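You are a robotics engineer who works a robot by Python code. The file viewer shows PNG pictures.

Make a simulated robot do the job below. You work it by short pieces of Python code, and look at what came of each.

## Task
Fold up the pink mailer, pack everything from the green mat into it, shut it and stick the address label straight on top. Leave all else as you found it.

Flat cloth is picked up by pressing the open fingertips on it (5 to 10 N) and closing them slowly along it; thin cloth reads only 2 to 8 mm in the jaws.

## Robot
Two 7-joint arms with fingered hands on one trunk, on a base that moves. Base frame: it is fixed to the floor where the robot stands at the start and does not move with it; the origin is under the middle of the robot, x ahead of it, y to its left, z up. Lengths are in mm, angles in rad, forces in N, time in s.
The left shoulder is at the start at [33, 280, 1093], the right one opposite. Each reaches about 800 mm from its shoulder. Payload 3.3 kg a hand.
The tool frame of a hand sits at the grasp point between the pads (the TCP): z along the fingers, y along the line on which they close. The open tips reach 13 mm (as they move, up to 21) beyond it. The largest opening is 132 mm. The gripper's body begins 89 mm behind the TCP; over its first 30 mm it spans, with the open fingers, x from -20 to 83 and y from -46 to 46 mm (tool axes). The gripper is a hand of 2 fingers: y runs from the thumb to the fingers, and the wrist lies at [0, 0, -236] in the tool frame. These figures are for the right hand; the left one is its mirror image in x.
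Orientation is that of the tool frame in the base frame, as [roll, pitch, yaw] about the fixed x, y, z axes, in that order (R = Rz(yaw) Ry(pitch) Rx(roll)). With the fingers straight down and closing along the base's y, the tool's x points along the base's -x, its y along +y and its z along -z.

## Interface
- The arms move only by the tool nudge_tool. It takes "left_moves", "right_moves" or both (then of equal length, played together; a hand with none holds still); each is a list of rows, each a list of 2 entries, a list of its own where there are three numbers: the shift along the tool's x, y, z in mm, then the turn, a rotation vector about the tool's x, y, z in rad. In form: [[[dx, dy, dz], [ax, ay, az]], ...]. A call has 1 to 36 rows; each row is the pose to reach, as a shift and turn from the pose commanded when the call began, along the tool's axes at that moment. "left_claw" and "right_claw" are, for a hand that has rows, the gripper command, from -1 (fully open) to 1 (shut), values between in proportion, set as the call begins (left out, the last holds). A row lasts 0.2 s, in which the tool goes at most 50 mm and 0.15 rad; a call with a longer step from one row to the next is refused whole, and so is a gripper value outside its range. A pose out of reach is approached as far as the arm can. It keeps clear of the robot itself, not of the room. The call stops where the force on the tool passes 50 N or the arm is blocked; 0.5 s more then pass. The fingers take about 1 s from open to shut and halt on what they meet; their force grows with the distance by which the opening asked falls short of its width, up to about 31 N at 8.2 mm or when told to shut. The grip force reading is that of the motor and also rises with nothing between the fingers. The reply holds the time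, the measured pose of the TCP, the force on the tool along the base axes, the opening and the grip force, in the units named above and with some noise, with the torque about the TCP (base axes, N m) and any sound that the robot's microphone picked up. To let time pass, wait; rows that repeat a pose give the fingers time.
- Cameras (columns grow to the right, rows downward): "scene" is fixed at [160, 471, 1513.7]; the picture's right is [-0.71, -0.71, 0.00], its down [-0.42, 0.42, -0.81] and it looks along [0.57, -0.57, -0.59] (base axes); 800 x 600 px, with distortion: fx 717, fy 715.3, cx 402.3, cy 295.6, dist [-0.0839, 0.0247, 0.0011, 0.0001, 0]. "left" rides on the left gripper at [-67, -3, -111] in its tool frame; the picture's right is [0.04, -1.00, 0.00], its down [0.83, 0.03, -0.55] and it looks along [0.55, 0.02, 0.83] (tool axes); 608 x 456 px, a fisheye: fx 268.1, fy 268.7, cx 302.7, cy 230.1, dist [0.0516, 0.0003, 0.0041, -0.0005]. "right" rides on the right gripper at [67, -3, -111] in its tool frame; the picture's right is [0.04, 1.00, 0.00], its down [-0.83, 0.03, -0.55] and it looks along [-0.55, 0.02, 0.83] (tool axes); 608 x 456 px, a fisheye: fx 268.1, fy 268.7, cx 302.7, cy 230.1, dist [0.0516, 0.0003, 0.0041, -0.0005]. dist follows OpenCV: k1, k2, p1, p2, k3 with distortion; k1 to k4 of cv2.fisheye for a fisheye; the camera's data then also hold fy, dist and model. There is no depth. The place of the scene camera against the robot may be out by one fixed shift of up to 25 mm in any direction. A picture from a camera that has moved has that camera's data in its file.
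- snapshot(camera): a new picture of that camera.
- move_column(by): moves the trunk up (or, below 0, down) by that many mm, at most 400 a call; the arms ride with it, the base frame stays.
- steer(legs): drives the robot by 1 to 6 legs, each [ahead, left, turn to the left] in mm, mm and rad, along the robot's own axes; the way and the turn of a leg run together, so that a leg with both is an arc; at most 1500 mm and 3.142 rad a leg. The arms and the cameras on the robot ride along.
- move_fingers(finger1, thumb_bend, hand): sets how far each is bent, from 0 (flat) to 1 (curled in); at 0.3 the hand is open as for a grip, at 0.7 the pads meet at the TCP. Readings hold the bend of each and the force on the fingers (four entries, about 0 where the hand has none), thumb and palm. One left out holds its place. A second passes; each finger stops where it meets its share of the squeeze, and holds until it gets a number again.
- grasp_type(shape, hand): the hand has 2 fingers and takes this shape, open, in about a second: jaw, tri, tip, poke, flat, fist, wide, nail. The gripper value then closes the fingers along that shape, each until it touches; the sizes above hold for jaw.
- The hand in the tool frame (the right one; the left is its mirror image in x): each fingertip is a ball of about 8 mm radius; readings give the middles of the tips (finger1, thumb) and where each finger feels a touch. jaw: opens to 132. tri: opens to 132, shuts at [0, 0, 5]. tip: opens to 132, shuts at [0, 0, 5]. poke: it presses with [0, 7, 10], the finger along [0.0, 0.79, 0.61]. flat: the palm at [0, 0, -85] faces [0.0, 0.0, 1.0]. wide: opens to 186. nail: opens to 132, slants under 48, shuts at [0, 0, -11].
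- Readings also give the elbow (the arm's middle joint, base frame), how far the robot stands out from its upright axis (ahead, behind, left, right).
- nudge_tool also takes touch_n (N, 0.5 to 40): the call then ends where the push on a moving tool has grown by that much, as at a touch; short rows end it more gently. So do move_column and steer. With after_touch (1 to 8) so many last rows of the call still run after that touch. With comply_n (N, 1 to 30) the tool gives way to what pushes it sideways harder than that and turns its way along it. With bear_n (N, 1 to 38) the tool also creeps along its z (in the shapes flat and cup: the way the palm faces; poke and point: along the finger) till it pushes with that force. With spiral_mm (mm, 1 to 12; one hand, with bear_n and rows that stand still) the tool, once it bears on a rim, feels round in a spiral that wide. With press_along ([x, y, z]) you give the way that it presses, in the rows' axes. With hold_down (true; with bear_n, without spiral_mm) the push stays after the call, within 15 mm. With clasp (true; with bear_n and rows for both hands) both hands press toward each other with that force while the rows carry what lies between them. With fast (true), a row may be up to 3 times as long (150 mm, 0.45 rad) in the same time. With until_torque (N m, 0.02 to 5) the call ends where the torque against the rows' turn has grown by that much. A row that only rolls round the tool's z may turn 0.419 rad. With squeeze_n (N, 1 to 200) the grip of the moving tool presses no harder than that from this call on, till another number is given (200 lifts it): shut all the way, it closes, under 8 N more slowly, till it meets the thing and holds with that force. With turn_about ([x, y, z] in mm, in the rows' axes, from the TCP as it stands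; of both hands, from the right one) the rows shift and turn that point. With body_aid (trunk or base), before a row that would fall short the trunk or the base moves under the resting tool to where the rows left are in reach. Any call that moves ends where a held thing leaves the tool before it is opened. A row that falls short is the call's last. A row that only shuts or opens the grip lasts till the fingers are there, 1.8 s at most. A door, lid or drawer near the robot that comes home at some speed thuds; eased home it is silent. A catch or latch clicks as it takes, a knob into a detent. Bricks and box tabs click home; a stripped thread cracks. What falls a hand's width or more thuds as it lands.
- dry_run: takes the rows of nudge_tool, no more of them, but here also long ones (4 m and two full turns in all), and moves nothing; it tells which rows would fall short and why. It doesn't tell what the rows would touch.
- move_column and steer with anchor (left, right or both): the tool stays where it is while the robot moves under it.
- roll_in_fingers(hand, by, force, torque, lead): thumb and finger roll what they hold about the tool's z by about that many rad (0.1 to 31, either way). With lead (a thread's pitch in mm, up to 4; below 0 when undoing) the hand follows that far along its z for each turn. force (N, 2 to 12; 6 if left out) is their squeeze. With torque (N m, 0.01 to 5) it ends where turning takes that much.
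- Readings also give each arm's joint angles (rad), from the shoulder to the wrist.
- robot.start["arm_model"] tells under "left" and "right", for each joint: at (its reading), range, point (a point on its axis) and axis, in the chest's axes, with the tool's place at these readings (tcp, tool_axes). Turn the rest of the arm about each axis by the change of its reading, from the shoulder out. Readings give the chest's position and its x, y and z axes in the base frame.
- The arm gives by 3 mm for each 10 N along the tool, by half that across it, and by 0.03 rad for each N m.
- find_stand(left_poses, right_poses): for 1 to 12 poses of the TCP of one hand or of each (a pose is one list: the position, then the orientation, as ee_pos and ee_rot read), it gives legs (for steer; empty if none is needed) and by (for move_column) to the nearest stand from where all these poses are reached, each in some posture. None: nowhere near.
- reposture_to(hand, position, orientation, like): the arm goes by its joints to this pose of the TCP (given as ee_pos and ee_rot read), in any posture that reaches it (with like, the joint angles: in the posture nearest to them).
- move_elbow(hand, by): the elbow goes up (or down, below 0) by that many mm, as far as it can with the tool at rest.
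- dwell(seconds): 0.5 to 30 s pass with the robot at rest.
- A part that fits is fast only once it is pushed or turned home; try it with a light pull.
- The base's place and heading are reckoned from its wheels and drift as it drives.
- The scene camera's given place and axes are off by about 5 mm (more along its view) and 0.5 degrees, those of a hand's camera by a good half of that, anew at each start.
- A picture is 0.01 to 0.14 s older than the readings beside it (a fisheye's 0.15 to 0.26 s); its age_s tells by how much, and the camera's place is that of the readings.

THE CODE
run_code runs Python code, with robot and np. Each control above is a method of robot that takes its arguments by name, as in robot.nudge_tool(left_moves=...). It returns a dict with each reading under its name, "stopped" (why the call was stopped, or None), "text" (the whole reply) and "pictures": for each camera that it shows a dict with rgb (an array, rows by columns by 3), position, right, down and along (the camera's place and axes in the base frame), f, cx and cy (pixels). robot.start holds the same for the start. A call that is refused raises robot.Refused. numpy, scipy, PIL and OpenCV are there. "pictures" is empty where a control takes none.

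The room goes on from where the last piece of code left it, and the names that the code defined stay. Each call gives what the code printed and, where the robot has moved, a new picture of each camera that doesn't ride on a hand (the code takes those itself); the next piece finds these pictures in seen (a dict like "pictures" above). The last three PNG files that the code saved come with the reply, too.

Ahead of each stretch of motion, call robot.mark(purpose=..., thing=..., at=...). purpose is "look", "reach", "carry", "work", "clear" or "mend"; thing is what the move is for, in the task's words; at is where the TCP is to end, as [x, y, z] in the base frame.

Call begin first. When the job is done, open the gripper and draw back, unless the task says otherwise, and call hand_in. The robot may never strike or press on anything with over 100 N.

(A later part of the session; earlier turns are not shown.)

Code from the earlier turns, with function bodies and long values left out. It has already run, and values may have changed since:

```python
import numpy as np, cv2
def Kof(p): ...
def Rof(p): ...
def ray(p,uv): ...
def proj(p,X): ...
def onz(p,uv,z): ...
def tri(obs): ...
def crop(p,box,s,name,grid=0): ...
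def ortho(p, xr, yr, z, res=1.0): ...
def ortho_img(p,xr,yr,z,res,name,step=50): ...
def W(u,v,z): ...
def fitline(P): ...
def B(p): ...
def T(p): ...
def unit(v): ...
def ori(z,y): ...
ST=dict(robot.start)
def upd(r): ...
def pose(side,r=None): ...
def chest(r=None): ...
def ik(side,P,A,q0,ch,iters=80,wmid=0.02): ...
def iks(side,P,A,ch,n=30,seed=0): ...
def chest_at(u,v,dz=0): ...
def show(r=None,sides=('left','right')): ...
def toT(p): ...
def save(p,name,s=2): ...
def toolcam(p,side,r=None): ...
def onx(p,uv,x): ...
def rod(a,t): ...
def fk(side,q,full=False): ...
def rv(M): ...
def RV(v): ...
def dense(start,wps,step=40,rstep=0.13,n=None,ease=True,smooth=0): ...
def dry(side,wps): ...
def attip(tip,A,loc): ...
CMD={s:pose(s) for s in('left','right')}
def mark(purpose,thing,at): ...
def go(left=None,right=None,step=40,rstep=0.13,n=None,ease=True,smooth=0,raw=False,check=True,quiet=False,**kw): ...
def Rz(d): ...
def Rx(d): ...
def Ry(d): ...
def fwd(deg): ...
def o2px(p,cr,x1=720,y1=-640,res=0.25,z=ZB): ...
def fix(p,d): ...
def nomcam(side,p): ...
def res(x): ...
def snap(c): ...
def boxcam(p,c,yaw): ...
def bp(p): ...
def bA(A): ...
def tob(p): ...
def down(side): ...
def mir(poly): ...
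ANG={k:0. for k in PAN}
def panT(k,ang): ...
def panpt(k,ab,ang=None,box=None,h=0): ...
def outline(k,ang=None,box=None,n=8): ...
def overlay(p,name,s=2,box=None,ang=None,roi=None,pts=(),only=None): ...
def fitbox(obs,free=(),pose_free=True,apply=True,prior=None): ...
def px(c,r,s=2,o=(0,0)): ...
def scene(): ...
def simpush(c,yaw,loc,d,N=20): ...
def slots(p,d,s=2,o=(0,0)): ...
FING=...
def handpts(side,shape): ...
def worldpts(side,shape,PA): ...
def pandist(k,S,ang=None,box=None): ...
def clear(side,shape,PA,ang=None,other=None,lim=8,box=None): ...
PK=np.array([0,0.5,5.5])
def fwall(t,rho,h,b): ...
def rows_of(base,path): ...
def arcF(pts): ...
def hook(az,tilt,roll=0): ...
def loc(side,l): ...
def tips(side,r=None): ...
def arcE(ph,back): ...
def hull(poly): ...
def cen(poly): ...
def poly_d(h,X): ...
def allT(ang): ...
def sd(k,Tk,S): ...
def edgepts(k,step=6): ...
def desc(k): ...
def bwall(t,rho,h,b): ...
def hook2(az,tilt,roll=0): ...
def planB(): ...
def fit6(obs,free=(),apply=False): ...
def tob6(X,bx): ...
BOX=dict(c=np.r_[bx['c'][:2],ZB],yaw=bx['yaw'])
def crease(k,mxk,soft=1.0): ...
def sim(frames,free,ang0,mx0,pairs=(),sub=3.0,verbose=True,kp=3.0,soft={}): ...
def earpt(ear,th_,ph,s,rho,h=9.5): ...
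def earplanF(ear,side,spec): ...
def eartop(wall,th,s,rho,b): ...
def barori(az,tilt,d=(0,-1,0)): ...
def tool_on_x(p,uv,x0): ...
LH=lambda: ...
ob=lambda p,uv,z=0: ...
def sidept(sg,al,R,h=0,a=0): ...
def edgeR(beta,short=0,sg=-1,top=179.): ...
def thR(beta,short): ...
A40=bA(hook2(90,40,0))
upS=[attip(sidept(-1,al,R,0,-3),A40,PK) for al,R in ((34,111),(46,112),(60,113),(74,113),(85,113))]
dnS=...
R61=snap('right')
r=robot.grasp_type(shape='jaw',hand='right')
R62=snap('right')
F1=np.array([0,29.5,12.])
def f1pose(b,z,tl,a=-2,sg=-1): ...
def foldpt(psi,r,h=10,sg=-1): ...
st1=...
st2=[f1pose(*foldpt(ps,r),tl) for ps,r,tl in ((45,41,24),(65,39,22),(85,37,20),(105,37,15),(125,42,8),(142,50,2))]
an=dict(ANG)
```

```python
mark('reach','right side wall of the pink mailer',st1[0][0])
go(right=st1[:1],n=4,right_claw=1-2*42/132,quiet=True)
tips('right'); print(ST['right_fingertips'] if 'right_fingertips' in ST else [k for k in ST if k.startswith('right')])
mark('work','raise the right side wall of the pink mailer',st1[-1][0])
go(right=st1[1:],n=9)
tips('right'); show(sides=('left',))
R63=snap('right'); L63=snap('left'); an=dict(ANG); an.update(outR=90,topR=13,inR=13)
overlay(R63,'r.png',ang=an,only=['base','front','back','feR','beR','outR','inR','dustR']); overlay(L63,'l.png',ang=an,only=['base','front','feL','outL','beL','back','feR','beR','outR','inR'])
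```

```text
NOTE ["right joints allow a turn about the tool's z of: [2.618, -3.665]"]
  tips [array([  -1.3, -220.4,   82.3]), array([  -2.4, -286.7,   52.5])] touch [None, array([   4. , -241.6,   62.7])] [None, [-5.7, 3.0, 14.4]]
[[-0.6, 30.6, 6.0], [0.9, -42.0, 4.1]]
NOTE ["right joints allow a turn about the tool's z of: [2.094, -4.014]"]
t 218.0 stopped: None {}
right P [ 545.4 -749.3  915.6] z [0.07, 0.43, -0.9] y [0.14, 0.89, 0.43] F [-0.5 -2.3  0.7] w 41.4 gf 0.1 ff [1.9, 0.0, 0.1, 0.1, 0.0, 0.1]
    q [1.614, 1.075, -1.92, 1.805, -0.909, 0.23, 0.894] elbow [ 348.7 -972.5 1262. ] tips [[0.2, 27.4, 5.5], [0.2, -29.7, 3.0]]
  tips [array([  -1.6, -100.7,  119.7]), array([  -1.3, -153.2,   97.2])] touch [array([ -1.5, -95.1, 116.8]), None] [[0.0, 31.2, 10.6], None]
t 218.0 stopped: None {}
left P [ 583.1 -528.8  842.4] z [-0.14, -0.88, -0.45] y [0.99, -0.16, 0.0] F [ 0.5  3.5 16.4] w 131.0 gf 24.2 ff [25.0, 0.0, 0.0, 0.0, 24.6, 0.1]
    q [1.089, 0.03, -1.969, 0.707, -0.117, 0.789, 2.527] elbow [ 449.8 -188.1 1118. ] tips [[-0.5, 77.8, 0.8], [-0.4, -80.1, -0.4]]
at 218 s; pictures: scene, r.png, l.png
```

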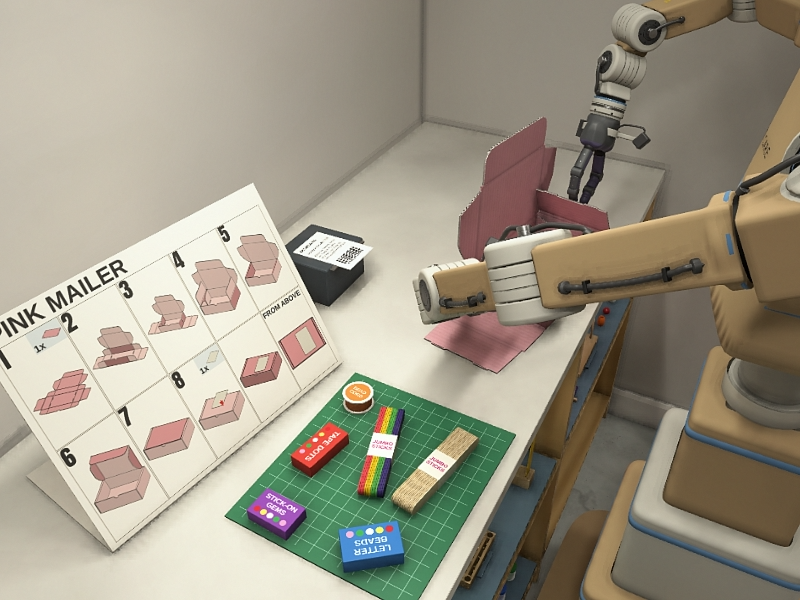

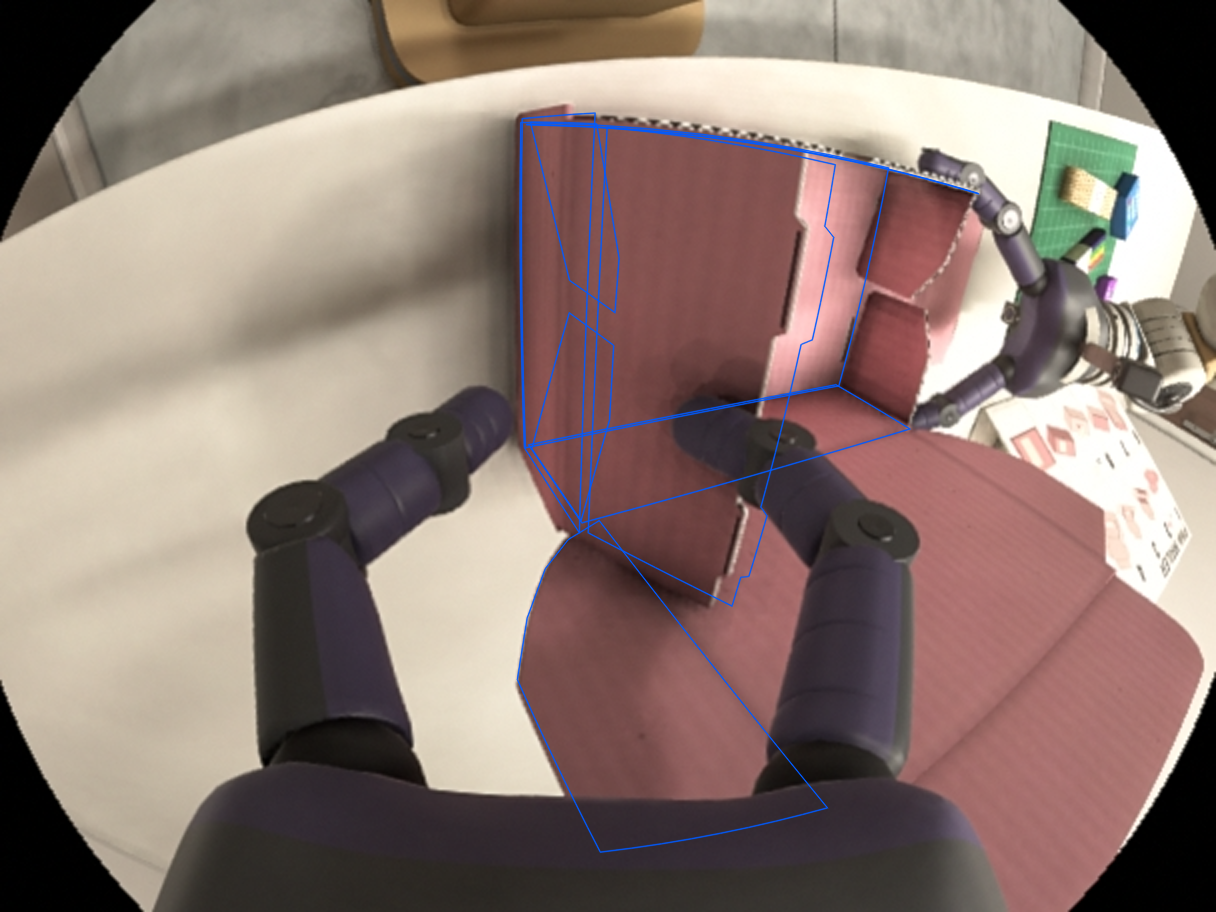

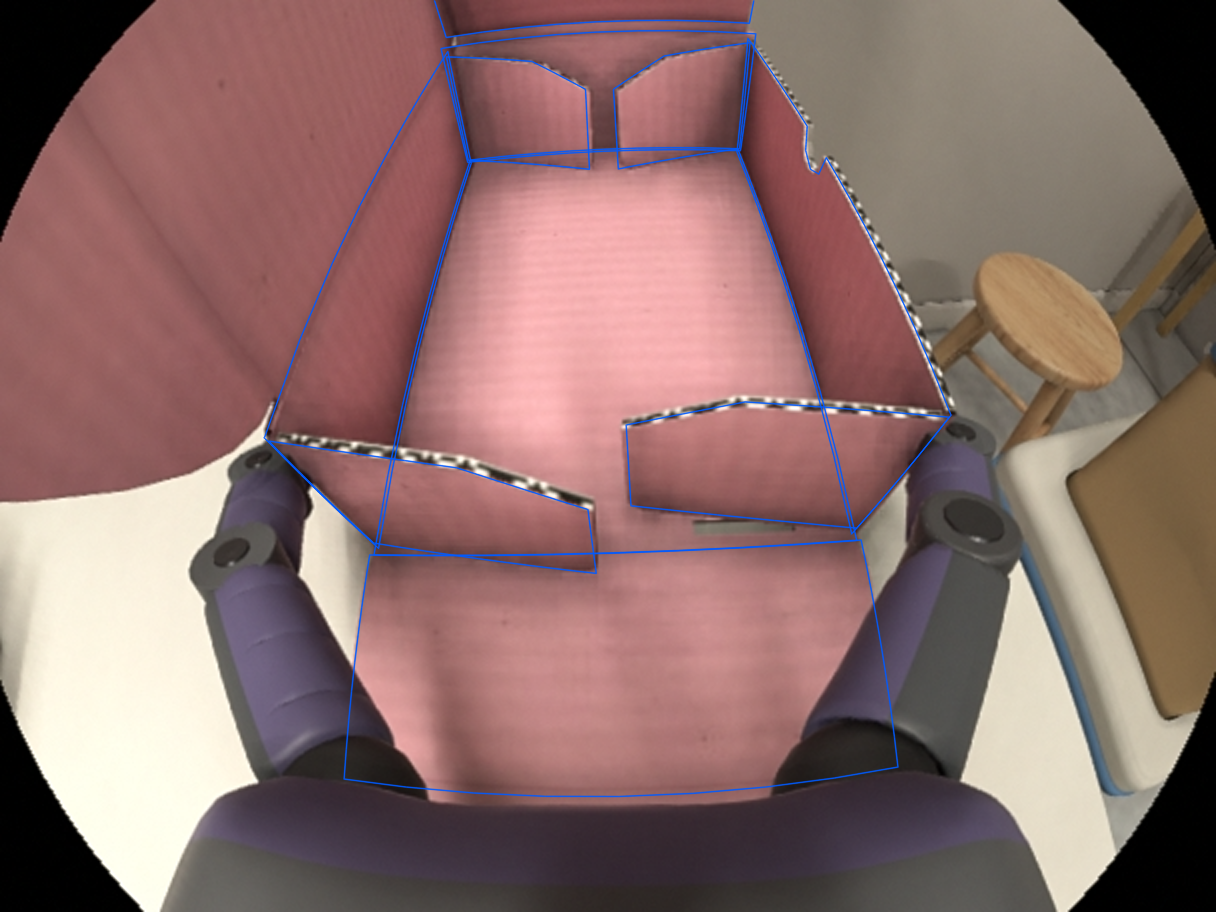

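```python
P,A=pose('right')
for uv,x0 in (((298,515),11),((425,430),9.5),((876,527),11),((783,438),9.5)):
    print(tool_on_x(R63,px(*uv),x0))
Pl,Al=pose('left')
print(tob(CMD['left'][0]),tob(Pl))
lp=(bp((tob(Pl)[0],tob(Pl)[1]-0.5,tob(Pl)[2]-0.5)),CMD['left'][1])
mark('work','hold the front and back walls upright, lightly',lp[0])
go(left=[lp],n=4,left_claw=1-2*150/186)
tips('left'); show(sides=('right',))
L64=snap('left'); an.update(outR=84,topR=13,inR=13,back=89,front=89,beR=92,feR=92)
overlay(L64,'l.png',ang=an,only=['base','front','feL','outL','beL','back','feR','beR','outR','inR'])
```

```text
[ 11.  -51.2 -48.7]
[  9.5 -36.9 -17.5]
[ 11.   48.4 -46.6]
[  9.5  39.9 -15.2]
[ 0.3 96.4 38.3] [ 0.6 95.9 39.6]
NOTE ["left joints allow a turn about the tool's z of: [6.283, -1.047]"]
t 220.4 stopped: None {}
left P [ 580.8 -530.6  838.2] z [-0.14, -0.88, -0.45] y [0.99, -0.16, 0.0] F [-0.3  1.3  1.9] w 153.0 gf 14.6 ff [18.4, 0.1, 0.1, 0.1, 19.3, 0.0]
    q [1.077, 0.017, -1.967, 0.686, -0.12, 0.796, 2.517] elbow [ 446.2 -190.8 1112.1] tips [[-0.2, 81.2, -0.5], [-0.4, -80.1, -0.4]]
  tips [array([79.8, 93.9, 35.9]), array([-81.5,  94.2,  35.8])] touch [array([ 72.5, 106.3,  42.6]), array([-75.8, 106. ,  41.5])] [[-0.6, 73.9, -14.6], [-0.1, -74.4, -13.5]]
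t 220.4 stopped: None {}
right P [ 545.8 -749.5  915.3] z [0.07, 0.43, -0.9] y [0.14, 0.89, 0.44] F [ 0.  -0.3  1.4] w 42.8 gf 0.2 ff [0.7, 0.0, 0.0, 0.1, 0.0, 0.0]
    q [1.614, 1.077, -1.92, 1.808, -0.908, 0.229, 0.895] elbow [ 348.7 -972.5 1262. ] tips [[0.3, 30.1, 5.3], [0.2, -29.7, 3.0]]
at 220 s; pictures: scene, l.png
```

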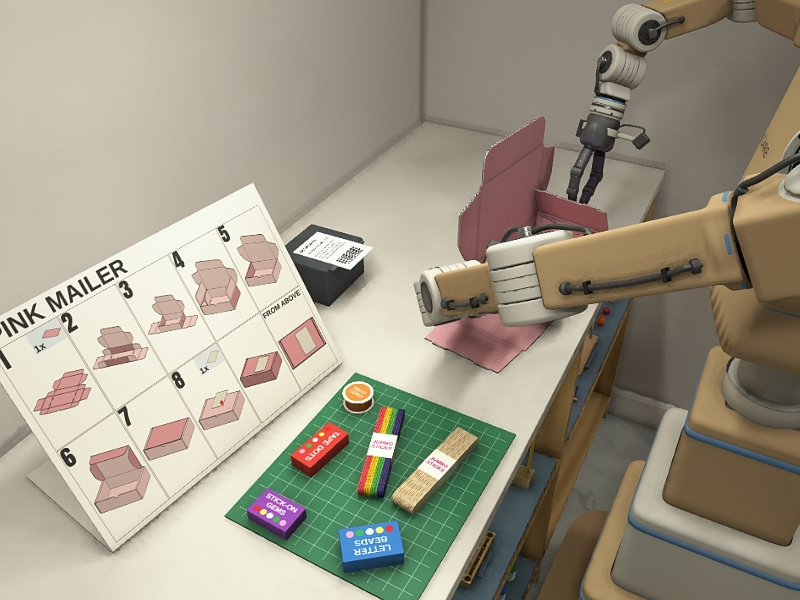

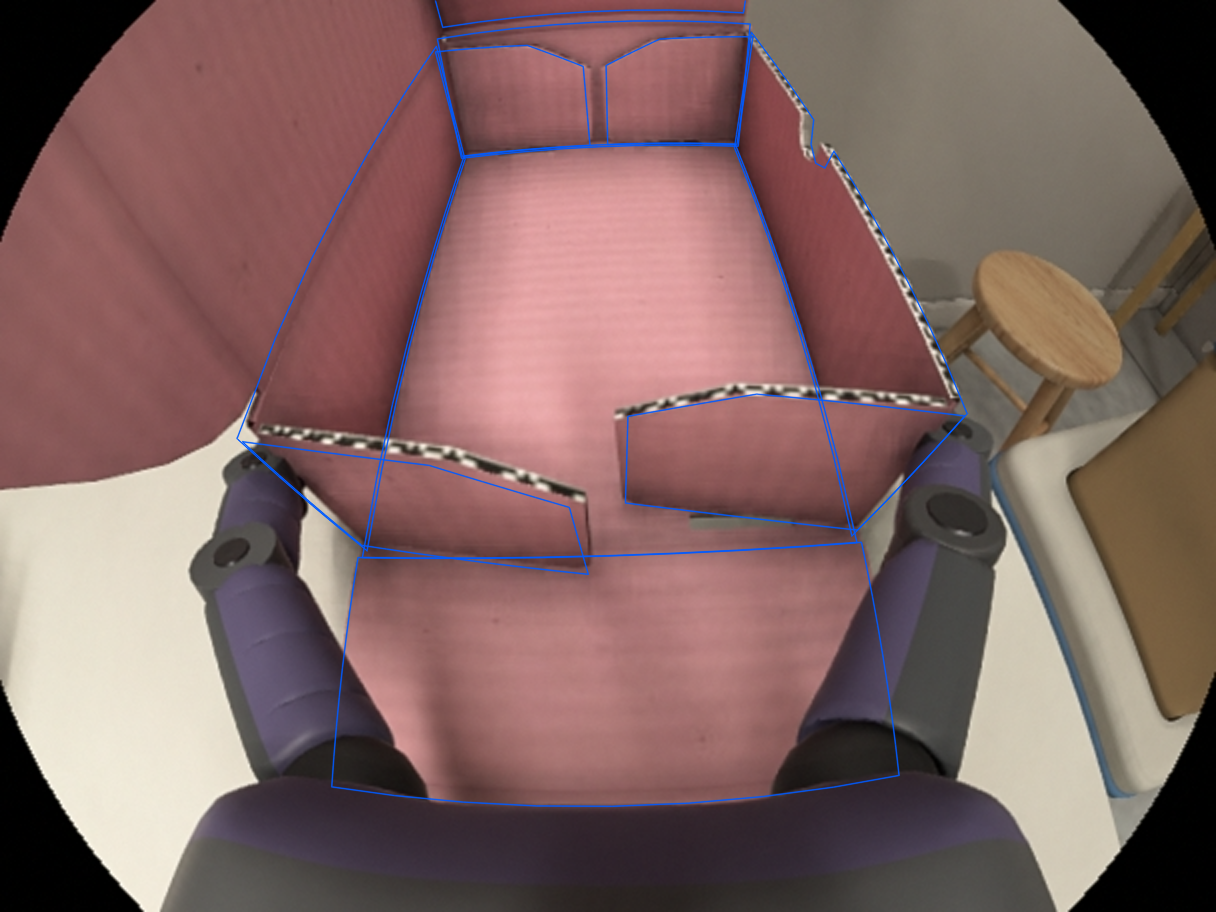

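```python
FING['o42']={'th':[(-30,-92),(-50,-47.5),(-38.5,-16.5),(-29.5,5)],'f1':[(30,-92),(50,-47.5),(38.5,-16.5),(29.5,5)]}
F1=np.array([0,29.5,5.])
ANG.update(beR=90,feR=90,back=90,front=90)
spec=((35,43,25),(50,41,24),(68,39,22),(86,37,20),(105,37,15),(125,42,8),(142,50,2))
st2=[f1pose(*foldpt(ps,r,9.3),tl) for ps,r,tl in spec]
an=dict(ANG)
for w,(ps,_,_) in zip(st2,spec):
    an.update(outR=90,topR=ps/2,inR=ps/2)
    print(ps,tob(w[0]+w[1]@F1),tob(w[0]+w[1]@(F1*[1,-1,1])),clear('right','o42',w,an,other=LH(),lim=12))
print(dry('right',st2))
```

```text
35 [ -2.  -92.7 112.8] [  -2.  -146.1   87.8] {'f1-inR': 1.4}
50 [ -2.  -83.5 105.4] [  -2.  -137.4   81.4] {'f1-inR': 1.5}
68 [ -2.  -75.5  94.7] [  -2.  -130.2   72.6] {'th-outR': 11.6, 'th-topR': 11.5, 'f1-inR': 1.6}
86 [ -2.  -71.1  82.7] [  -2.  -126.6   62.6] {'th-outR': 6.7, 'th-topR': 7.5, 'f1-inR': 1.7}
105 [ -2.  -68.6  69.6] [  -2.  -125.6   54.3] {'th-feR': 10.5, 'th-beR': 11.6, 'th-outR': 5.7, 'th-topR': 10.7, 'f1-inR': 1.7}
125 [ -2.  -66.4  52.8] [  -2.  -124.9   44.6] {'th-feR': 7.7, 'th-beR': 8.8, 'th-outR': 5.0, 'f1-inR': 1.6}
142 [ -2.  -67.7  34.8] [  -2.  -126.7   32.7] {'th-feR': 9.5, 'th-beR': 10.5, 'th-outR': 6.8, 'f1-inR': 1.4}
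every row is in reach
right fingertips at the last pose, as now bent (base frame): [[732.0, -496.0, 840.0], [741.0, -555.0, 839.0]]
at 220 s; pictures: scene
```

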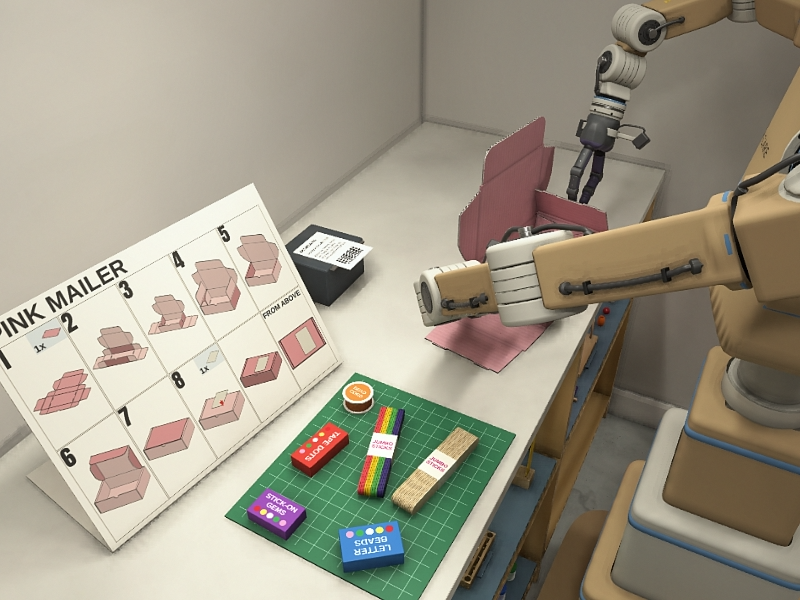

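```python
spec=((35,47,25),(50,45,24),(68,42,22),(86,39.5,20),(105,38.5,15))
st2=[f1pose(*foldpt(ps,r,9.0),tl) for ps,r,tl in spec]
mark('work','fold the right inner wall of the pink mailer over the ears',st2[-1][0])
go(right=st2,left=[CMD['left']],n=9,left_claw=1-2*156/186)
tips('right'); tips('left')
R65=snap('right'); L65=snap('left'); an=dict(ANG); an.update(outR=90,topR=55,inR=50)
overlay(R65,'r.png',ang=an,only=['base','front','back','outR','inR','topR']); overlay(L65,'l.png',ang=an,only=['base','front','back','outR','inR'],s=5,roi=(190,0,420,130))
```

```text
NOTE ["left joints allow a turn about the tool's z of: [6.283, -1.047]", "right joints allow a turn about the tool's z of: [2.094, -4.189]"]
t 222.7 stopped: None {}
left P [ 580.7 -530.3  837.9] z [-0.14, -0.88, -0.45] y [0.99, -0.16, 0.0] F [-0.4  3.1  0.9] w 154.8 gf 3.0 ff [1.3, 0.1, 0.0, 0.0, 2.3, 0.1]
    q [1.075, 0.016, -1.967, 0.684, -0.12, 0.798, 2.517] elbow [ 448.4 -190.1 1113.9] tips [[0.0, 83.7, -1.6], [-0.2, -83.6, -1.0]]
right P [ 549.9 -716.9  871.5] z [0.04, 0.27, -0.96] y [0.15, 0.95, 0.27] F [-1.3 -3.8  5.4] w 39.4 gf 3.3 ff [4.1, 0.1, 0.0, 0.1, 5.6, 0.0]
    q [1.539, 0.841, -1.934, 1.773, -0.951, 0.026, 1.059] elbow [ 403.5 -931.3 1245.2] tips [[0.4, 23.5, 3.5], [0.1, -28.1, 4.4]]
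  tips [array([ -2.5, -71.5,  71.6]), array([  -2. , -121. ,   56.9])] touch [array([ -1.3, -70. ,  61.7]), array([  -1.6, -114.7,   57.1])] [[-0.8, 22.3, 13.5], [-0.4, -22.0, 5.9]]
  tips [array([82.2, 95.2, 36. ]), array([-85.1,  95. ,  35.6])] touch [array([ 73.8, 108.2,  43.5]), array([-75. , 109.1,  44.8])] [[-0.8, 75.3, -16.6], [-2.0, -73.5, -17.7]]
at 223 s; pictures: scene, r.png, l.png
```

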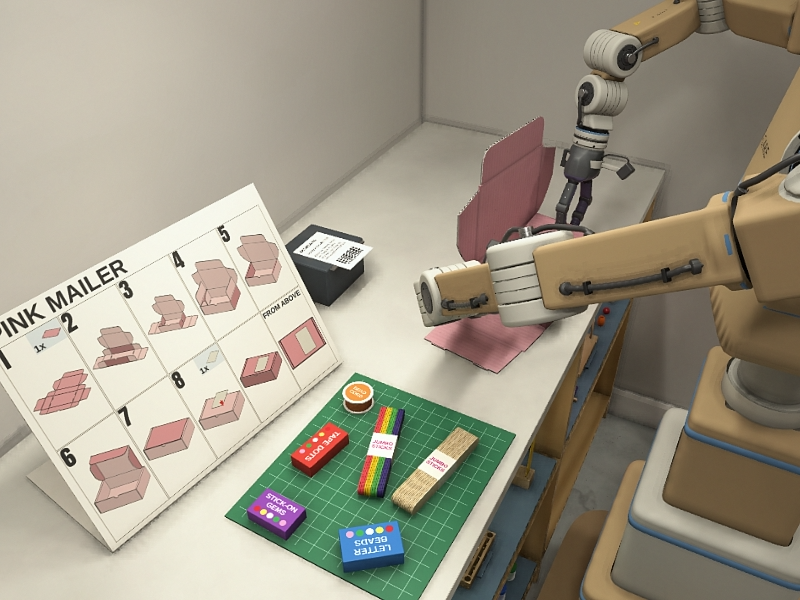

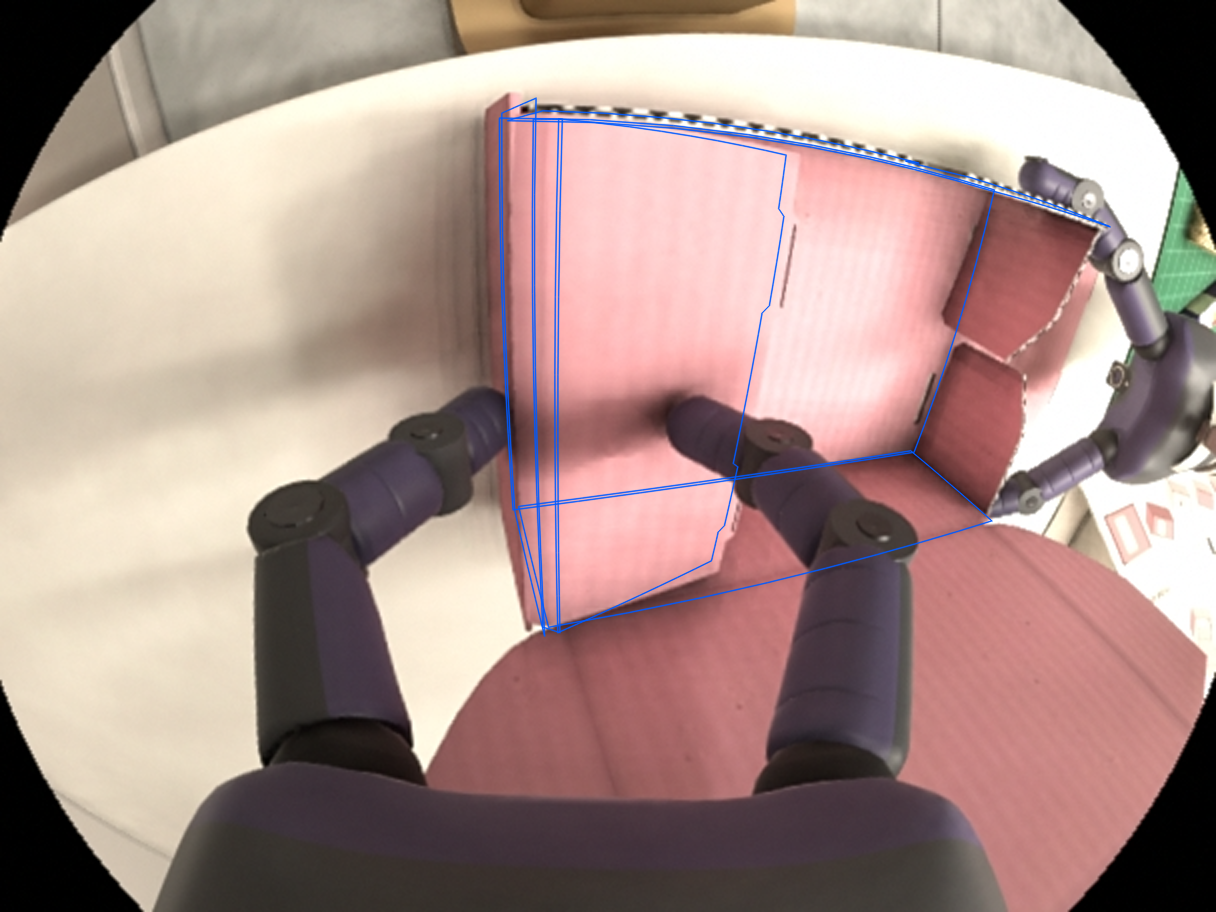

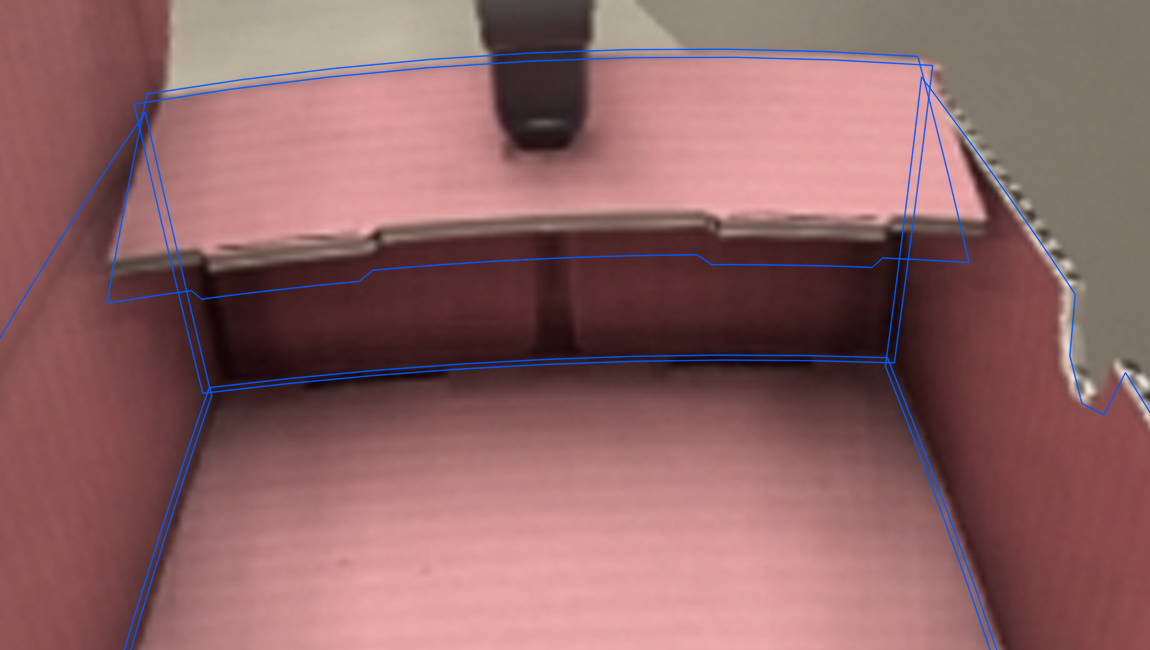

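```python
def sh(w,d): return (w[0]+Rz(BOX['yaw'])@np.array(d,float),w[1])
spec=((115,40,12),(127,43,8),(142,49,2))
st3=[sh(f1pose(*foldpt(ps,r,9.0),tl),(0,-1.5,0)) for ps,r,tl in spec]
mark('work','fold the right inner wall of the pink mailer over the ears',st3[-1][0])
go(right=st3,n=6)
tips('right'); show(sides=('left',)); print(tob(CMD['right'][0]),tob(pose('right')[0]))
R66=snap('right'); L66=snap('left'); an=dict(ANG); an.update(outR=89,topR=75,inR=62)
overlay(R66,'r.png',ang=an,only=['base','front','back','outR','inR','topR']); overlay(L66,'l.png',ang=an,only=['base','front','back','outR','inR'],s=5,roi=(190,0,420,130))
```

```text
NOTE ["right joints allow a turn about the tool's z of: [1.92, -4.363]"]
t 224.4 stopped: None {}
right P [ 549.9 -716.3  843.6] z [0.0, 0.05, -1.0] y [0.16, 0.99, 0.05] F [-0.9 -0.8  3.4] w 39.0 gf 1.7 ff [2.0, 0.1, 0.1, 0.1, 1.2, 0.0]
    q [1.52, 0.623, -1.977, 1.682, -1.087, -0.079, 1.194] elbow [ 439.2 -878.1 1243.8] tips [[-0.4, 25.2, 4.1], [0.1, -28.1, 4.4]]
  tips [array([ -1.9, -69.2,  38. ]), array([  -2.1, -122.4,   35. ])] touch [array([ -3.4, -73.6,  32.8]), array([  -2.7, -113.7,   35.5])] [[1.1, 20.5, 9.1], [0.6, -19.4, 4.3]]
t 224.4 stopped: None {}
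left P [ 580.7 -530.1  837.9] z [-0.14, -0.88, -0.45] y [0.99, -0.16, 0.0] F [-0.4  0.7  0.4] w 154.7 gf 1.8 ff [1.4, 0.0, 0.0, 0.0, 2.5, 0.1]
    q [1.075, 0.016, -1.969, 0.684, -0.12, 0.796, 2.517] elbow [ 448.4 -190.1 1113.9] tips [[0.0, 83.7, -1.6], [0.7, -82.8, -1.0]]
[ -2.  -99.7  39.3] [ -2.1 -94.5  40.8]
at 224 s; pictures: scene, r.png, l.png
```

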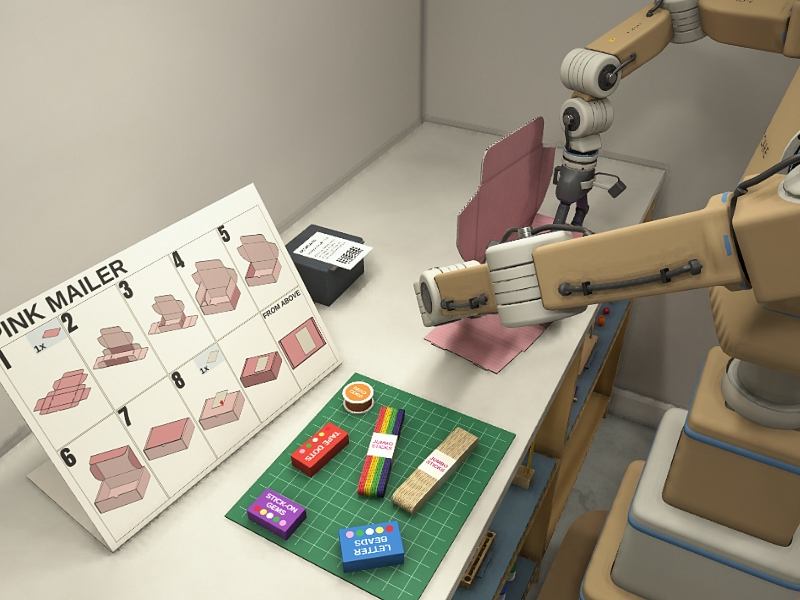

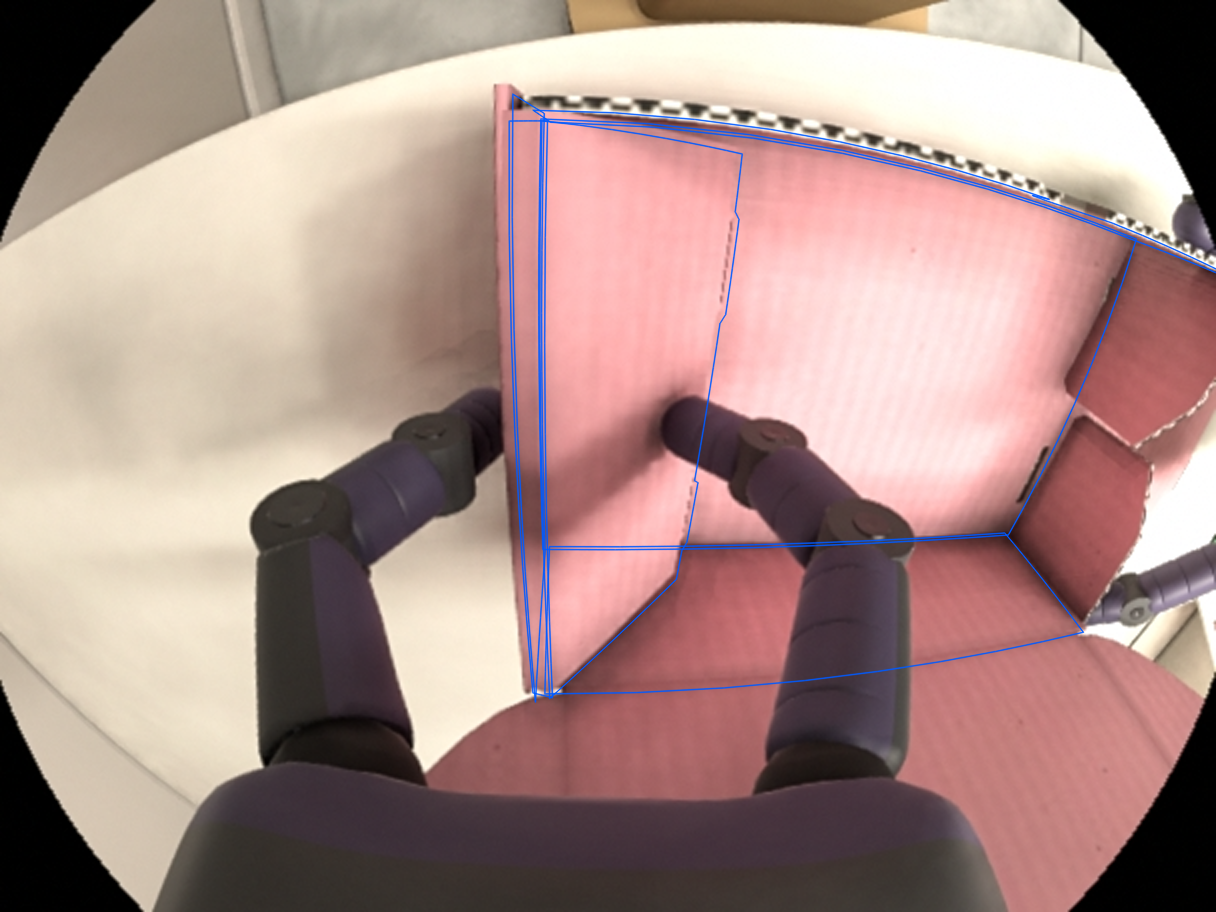

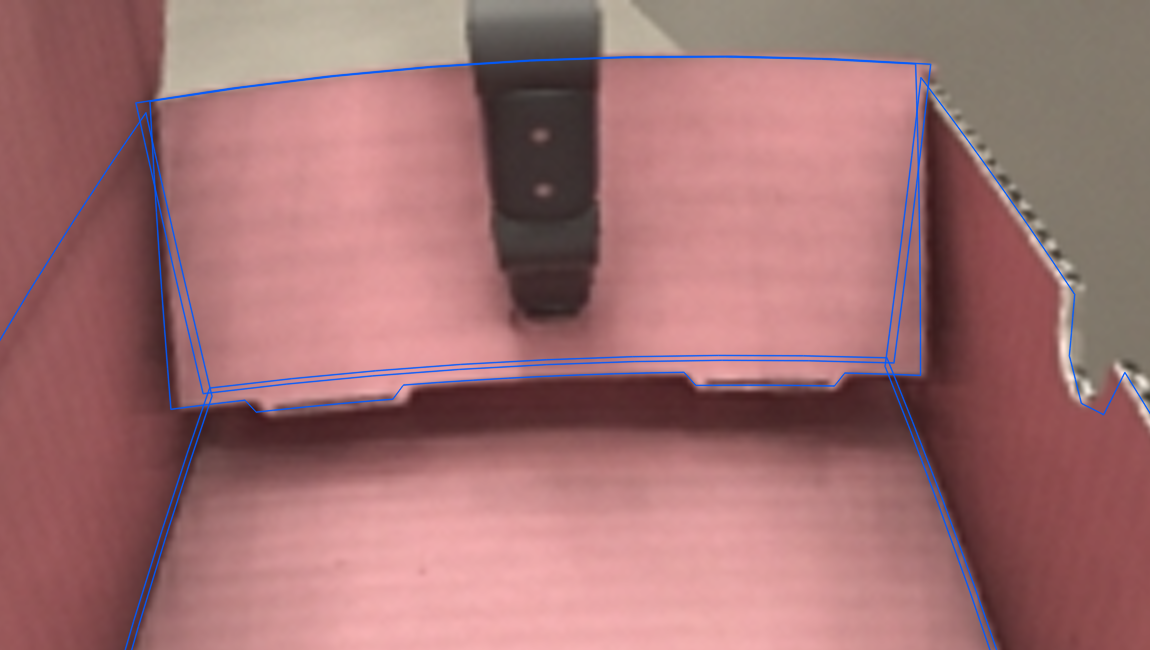

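```python
AV=bA(hook2(90,0,0))
w=(bp((-2,-108,30)),AV)
mark('work','press the right inner wall of the pink mailer against the ears',bp((-2,-110,26)))
r=go(right=[w],n=3,right_claw=1-2*26/132)
tips('right'); print(tob(pose('right')[0]))
w=(bp((-2,-110.5,27)),AV)
r=go(right=[w],n=5,right_claw=1,squeeze_n=20)
tips('right'); print(tob(pose('right')[0])); show(sides=('left',)); print([l for l in r['text'].split('\n') if 'ound' in l or 'click' in l])
R67=snap('right'); L67=snap('left'); an=dict(ANG); an.update(outR=90,topR=90,inR=90)
overlay(R67,'r.png',ang=an,only=['base','front','back','outR','inR','topR']); crop(L67,(190,0,420,130),5,'l.png')
```

```text
NOTE ["right joints allow a turn about the tool's z of: [1.92, -4.363]"]
t 225.6 stopped: None {}
right P [ 548.5 -727.3  833.6] z [-0.01, 0.01, -1.0] y [0.16, 0.99, 0.0] F [-0.7 -4.7  3.4] w 22.7 gf 12.8 ff [2.8, 0.1, 0.1, 0.0, 7.6, 0.0]
    q [1.504, 0.597, -1.997, 1.646, -1.105, -0.094, 1.19] elbow [ 443.5 -875.6 1233. ] tips [[-0.8, 10.7, 2.5], [-0.1, -16.3, 3.4]]
  tips [array([ -1. , -94.9,  28.3]), array([  -1.7, -121.9,   27.3])] touch [array([  -1.3, -101.1,   27.2]), array([  -1.6, -115.3,   27. ])] [[-0.5, 4.5, 3.6], [-0.2, -9.7, 3.8]]
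[  -1.8 -105.6   30.8]
NOTE ["right joints allow a turn about the tool's z of: [1.92, -4.363]"]
t 227.2 stopped: None {}
right P [ 548.1 -728.5  832.7] z [-0.0, 0.01, -1.0] y [0.16, 0.99, 0.01] F [ 0.8 -3.1  8.4] w 14.3 gf 19.5 ff [15.2, 0.0, 0.1, 0.0, 18.1, 0.1]
    q [1.503, 0.606, -1.997, 1.649, -1.101, -0.099, 1.183] elbow [ 441.9 -873.2 1235.1] tips [[0.1, 7.2, 2.1], [-0.2, -12.5, 2.1]]
  tips [array([ -2.1, -99.6,  27.8]), array([  -1.7, -119.3,   27.7])] touch [array([  -1.5, -103.8,   28.4]), array([  -2. , -112.6,   27.7])] [[-0.5, 3.0, 1.5], [0.1, -5.8, 2.2]]
[  -1.9 -106.8   29.9]
t 227.2 stopped: None {}
left P [ 581.3 -527.5  836.2] z [-0.15, -0.88, -0.45] y [0.99, -0.16, 0.0] F [-0.8  3.7 -0.2] w 154.8 gf 2.3 ff [3.0, 0.1, 0.1, 0.1, 4.1, 0.0]
    q [1.075, 0.019, -1.969, 0.684, -0.12, 0.798, 2.515] elbow [ 444.6 -187.3 1113.2] tips [[0.0, 83.7, -1.6], [0.2, -83.9, -0.7]]
[]
at 227 s; pictures: scene, r.png, l.png
```

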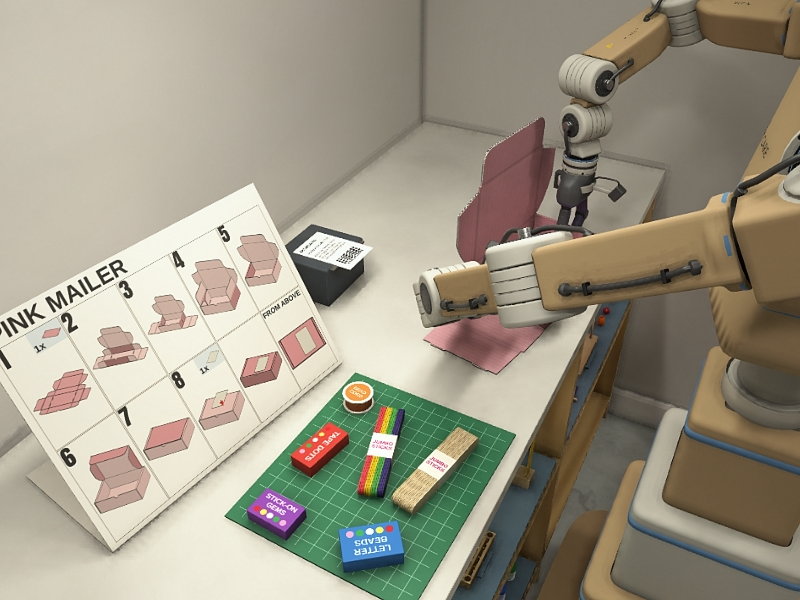

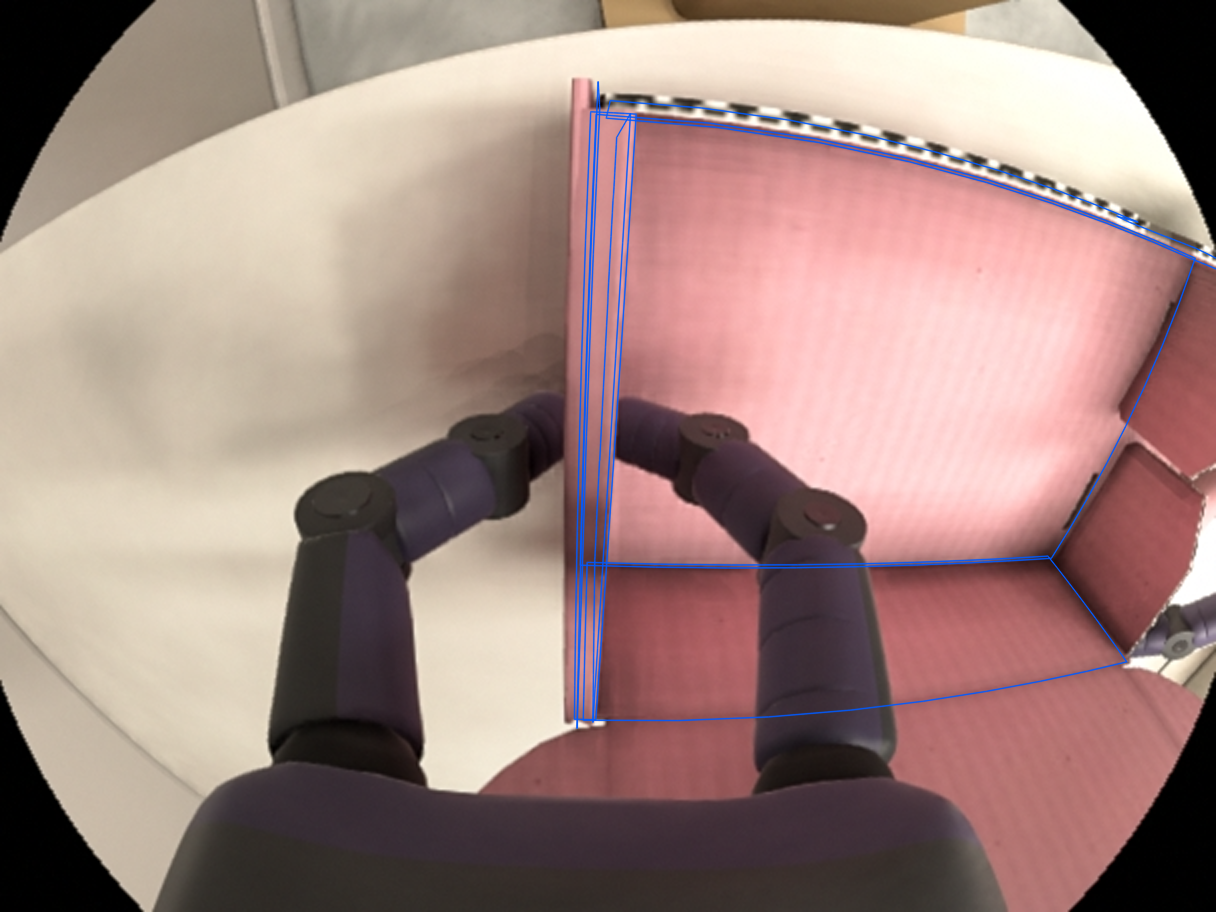

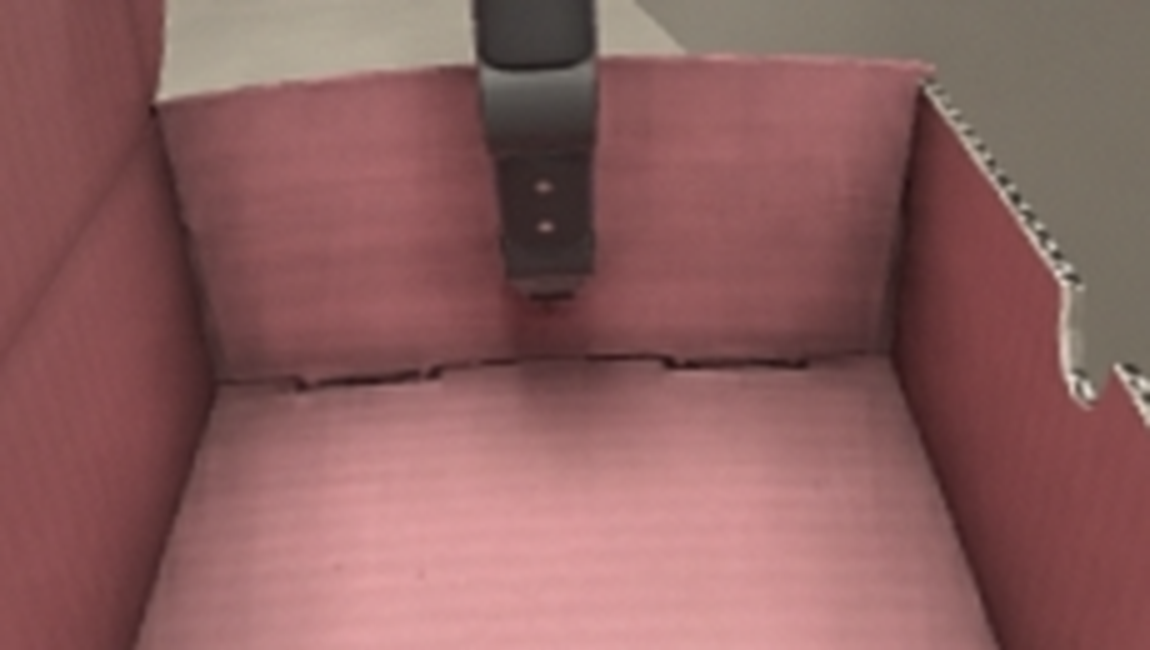

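```python
print(r['text']); print({k:v for k,v in r.items() if k not in('text','pictures') and not k.startswith(('left','right'))})
crop(snap('left'),(225,60,380,90),8,'l.png')
```

```text
time: 227.2
left_ee_pos: [711.3, -332.0, 836.2]
left_ee_rot: [3.138, 1.102, 1.703]
left_ft_force: [-1.9, 3.3, -0.2]
left_torque: [-0.03, -0.02, -0.08]
left_grip_width: 154.8
left_grip_force: 2.3
left_shape: wide
left_bend: [0.2, 0.18]
left_finger forces: [3.0, 0.1, 0.1, 0.1, 4.1, 0.0]
left_fingertips: [[0.0, 83.7, -1.6], [0.2, -83.9, -0.7]]
left_touch: [[-0.2, 74.5, -18.5], [-1.2, -72.3, -19.0]]
left_joint angles: [1.075, 0.019, -1.969, 0.684, -0.12, 0.798, 2.515]
left_elbow: [480.1, -47.5, 1113.2]
right_ee_pos: [739.0, -533.8, 832.7]
right_ee_rot: [3.135, -0.004, -2.999]
right_ft_force: [1.7, -2.7, 8.4]
right_torque: [-0.07, 0.0, -0.02]
right_grip_width: 14.3
right_grip_force: 19.5
right_shape: jaw
right_bend: [0.71, 0.66]
right_finger forces: [15.2, 0.0, 0.1, 0.0, 18.1, 0.1]
right_fingertips: [[0.1, 7.2, 2.1], [-0.2, -12.5, 2.1]]
right_touch: [[-0.5, 3.0, 1.5], [0.1, -5.8, 2.2]]
right_joint angles: [1.503, 0.606, -1.997, 1.649, -1.101, -0.099, 1.183]
right_elbow: [680.4, -703.5, 1235.1]
right joints allow a turn about the tool's z of: [1.92, -4.363]
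trunk travel left (down, up): [-546.0, 215.0]
robot x, y, heading: [299.0, -376.5, 0.294]
stands out: [506.0, 301.0, 341.0, 499.0]
chest position: [302.7, -374.1, 1264.3]
chest axes: [[0.9578, 0.2871, -0.0148], [-0.2871, 0.9579, 0.0004], [0.0143, 0.0038, 0.9999]]
{'stopped': None, 'time': 227.2, 'trunk travel left (down, up)': [-546.0, 215.0], 'robot x, y, heading': [299.0, -376.5, 0.294], 'stands out': [506.0, 301.0, 341.0, 499.0], 'chest position': [302.7, -374.1, 1264.3], 'chest axes': [[0.9578, 0.2871, -0.0148], [-0.2871, 0.9579, 0.0004], [0.0143, 0.0038, 0.9999]]}
at 227 s; pictures: l.png
```

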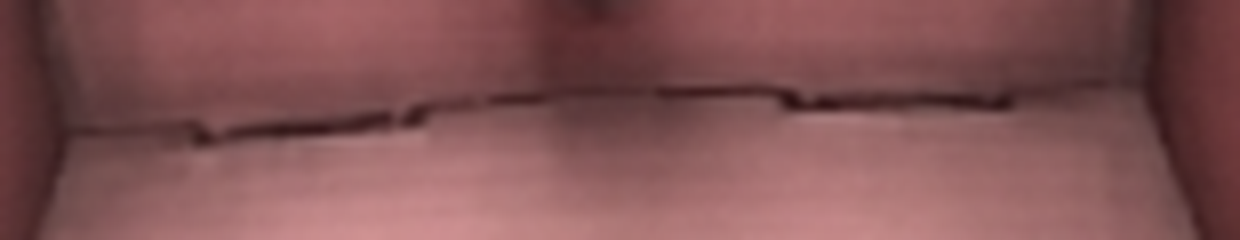

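```python
def snd(r): return [l for l in r['text'].split('\n') if not l.startswith(('left','right','time','trunk','robot x','stands','chest'))]
Pm,Am=pose('right'); tipm=Pm+Am@np.array([0,-2.5,2.])
w=attip(tipm+np.array([0,0,-3.]),bA(hook2(90,-9,0)),np.array([0,-2.5,2.]))
mark('work','press the tabs of the right inner wall into their slots',w[0])
r=go(right=[w],n=6,right_claw=1,squeeze_n=30,bear_n=22,press_along=down('right'))
print(snd(r)); tips('right'); show(sides=('left',))
L68=snap('left'); crop(L68,(190,0,420,130),5,'l.png'); crop(L68,(225,60,380,90),8,'c.png')
```

```text
NOTE ["right joints allow a turn about the tool's z of: [1.745, -4.363]"]
t 228.9 stopped: None {}
right P [ 549.1 -726.3  829.2] z [-0.03, -0.15, -0.99] y [0.16, 0.98, -0.15] F [-2.7 -7.2 19.7] w 16.6 gf 30.3 ff [26.8, 0.0, 0.0, 0.1, 33.6, 0.1]
    q [1.499, 0.433, -2.023, 1.552, -1.23, -0.113, 1.283] elbow [ 461.3 -827.9 1230.2] tips [[-0.3, 5.0, -0.1], [-0.8, -12.4, 2.7]]
[]
  tips [array([ -1. , -99.5,  25.7]), array([  -0.5, -117.1,   25.7])] touch [array([  -1.2, -103.8,   24.4]), array([  -1.1, -113.2,   25.6])] [[-0.1, 1.0, 1.9], [-0.2, -8.5, 2.1]]
t 228.9 stopped: None {}
left P [ 581.7 -529.5  838.9] z [-0.14, -0.88, -0.45] y [0.99, -0.16, 0.0] F [0.7 3.1 1.2] w 154.5 gf 2.0 ff [3.1, 0.0, 0.0, 0.1, 3.3, 0.1]
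    q [1.073, 0.016, -1.967, 0.679, -0.119, 0.798, 2.517] elbow [ 444.6 -187.3 1113.2] tips [[0.1, 85.8, -1.7], [0.2, -83.9, -0.7]]
at 229 s; pictures: scene, l.png, c.png
```

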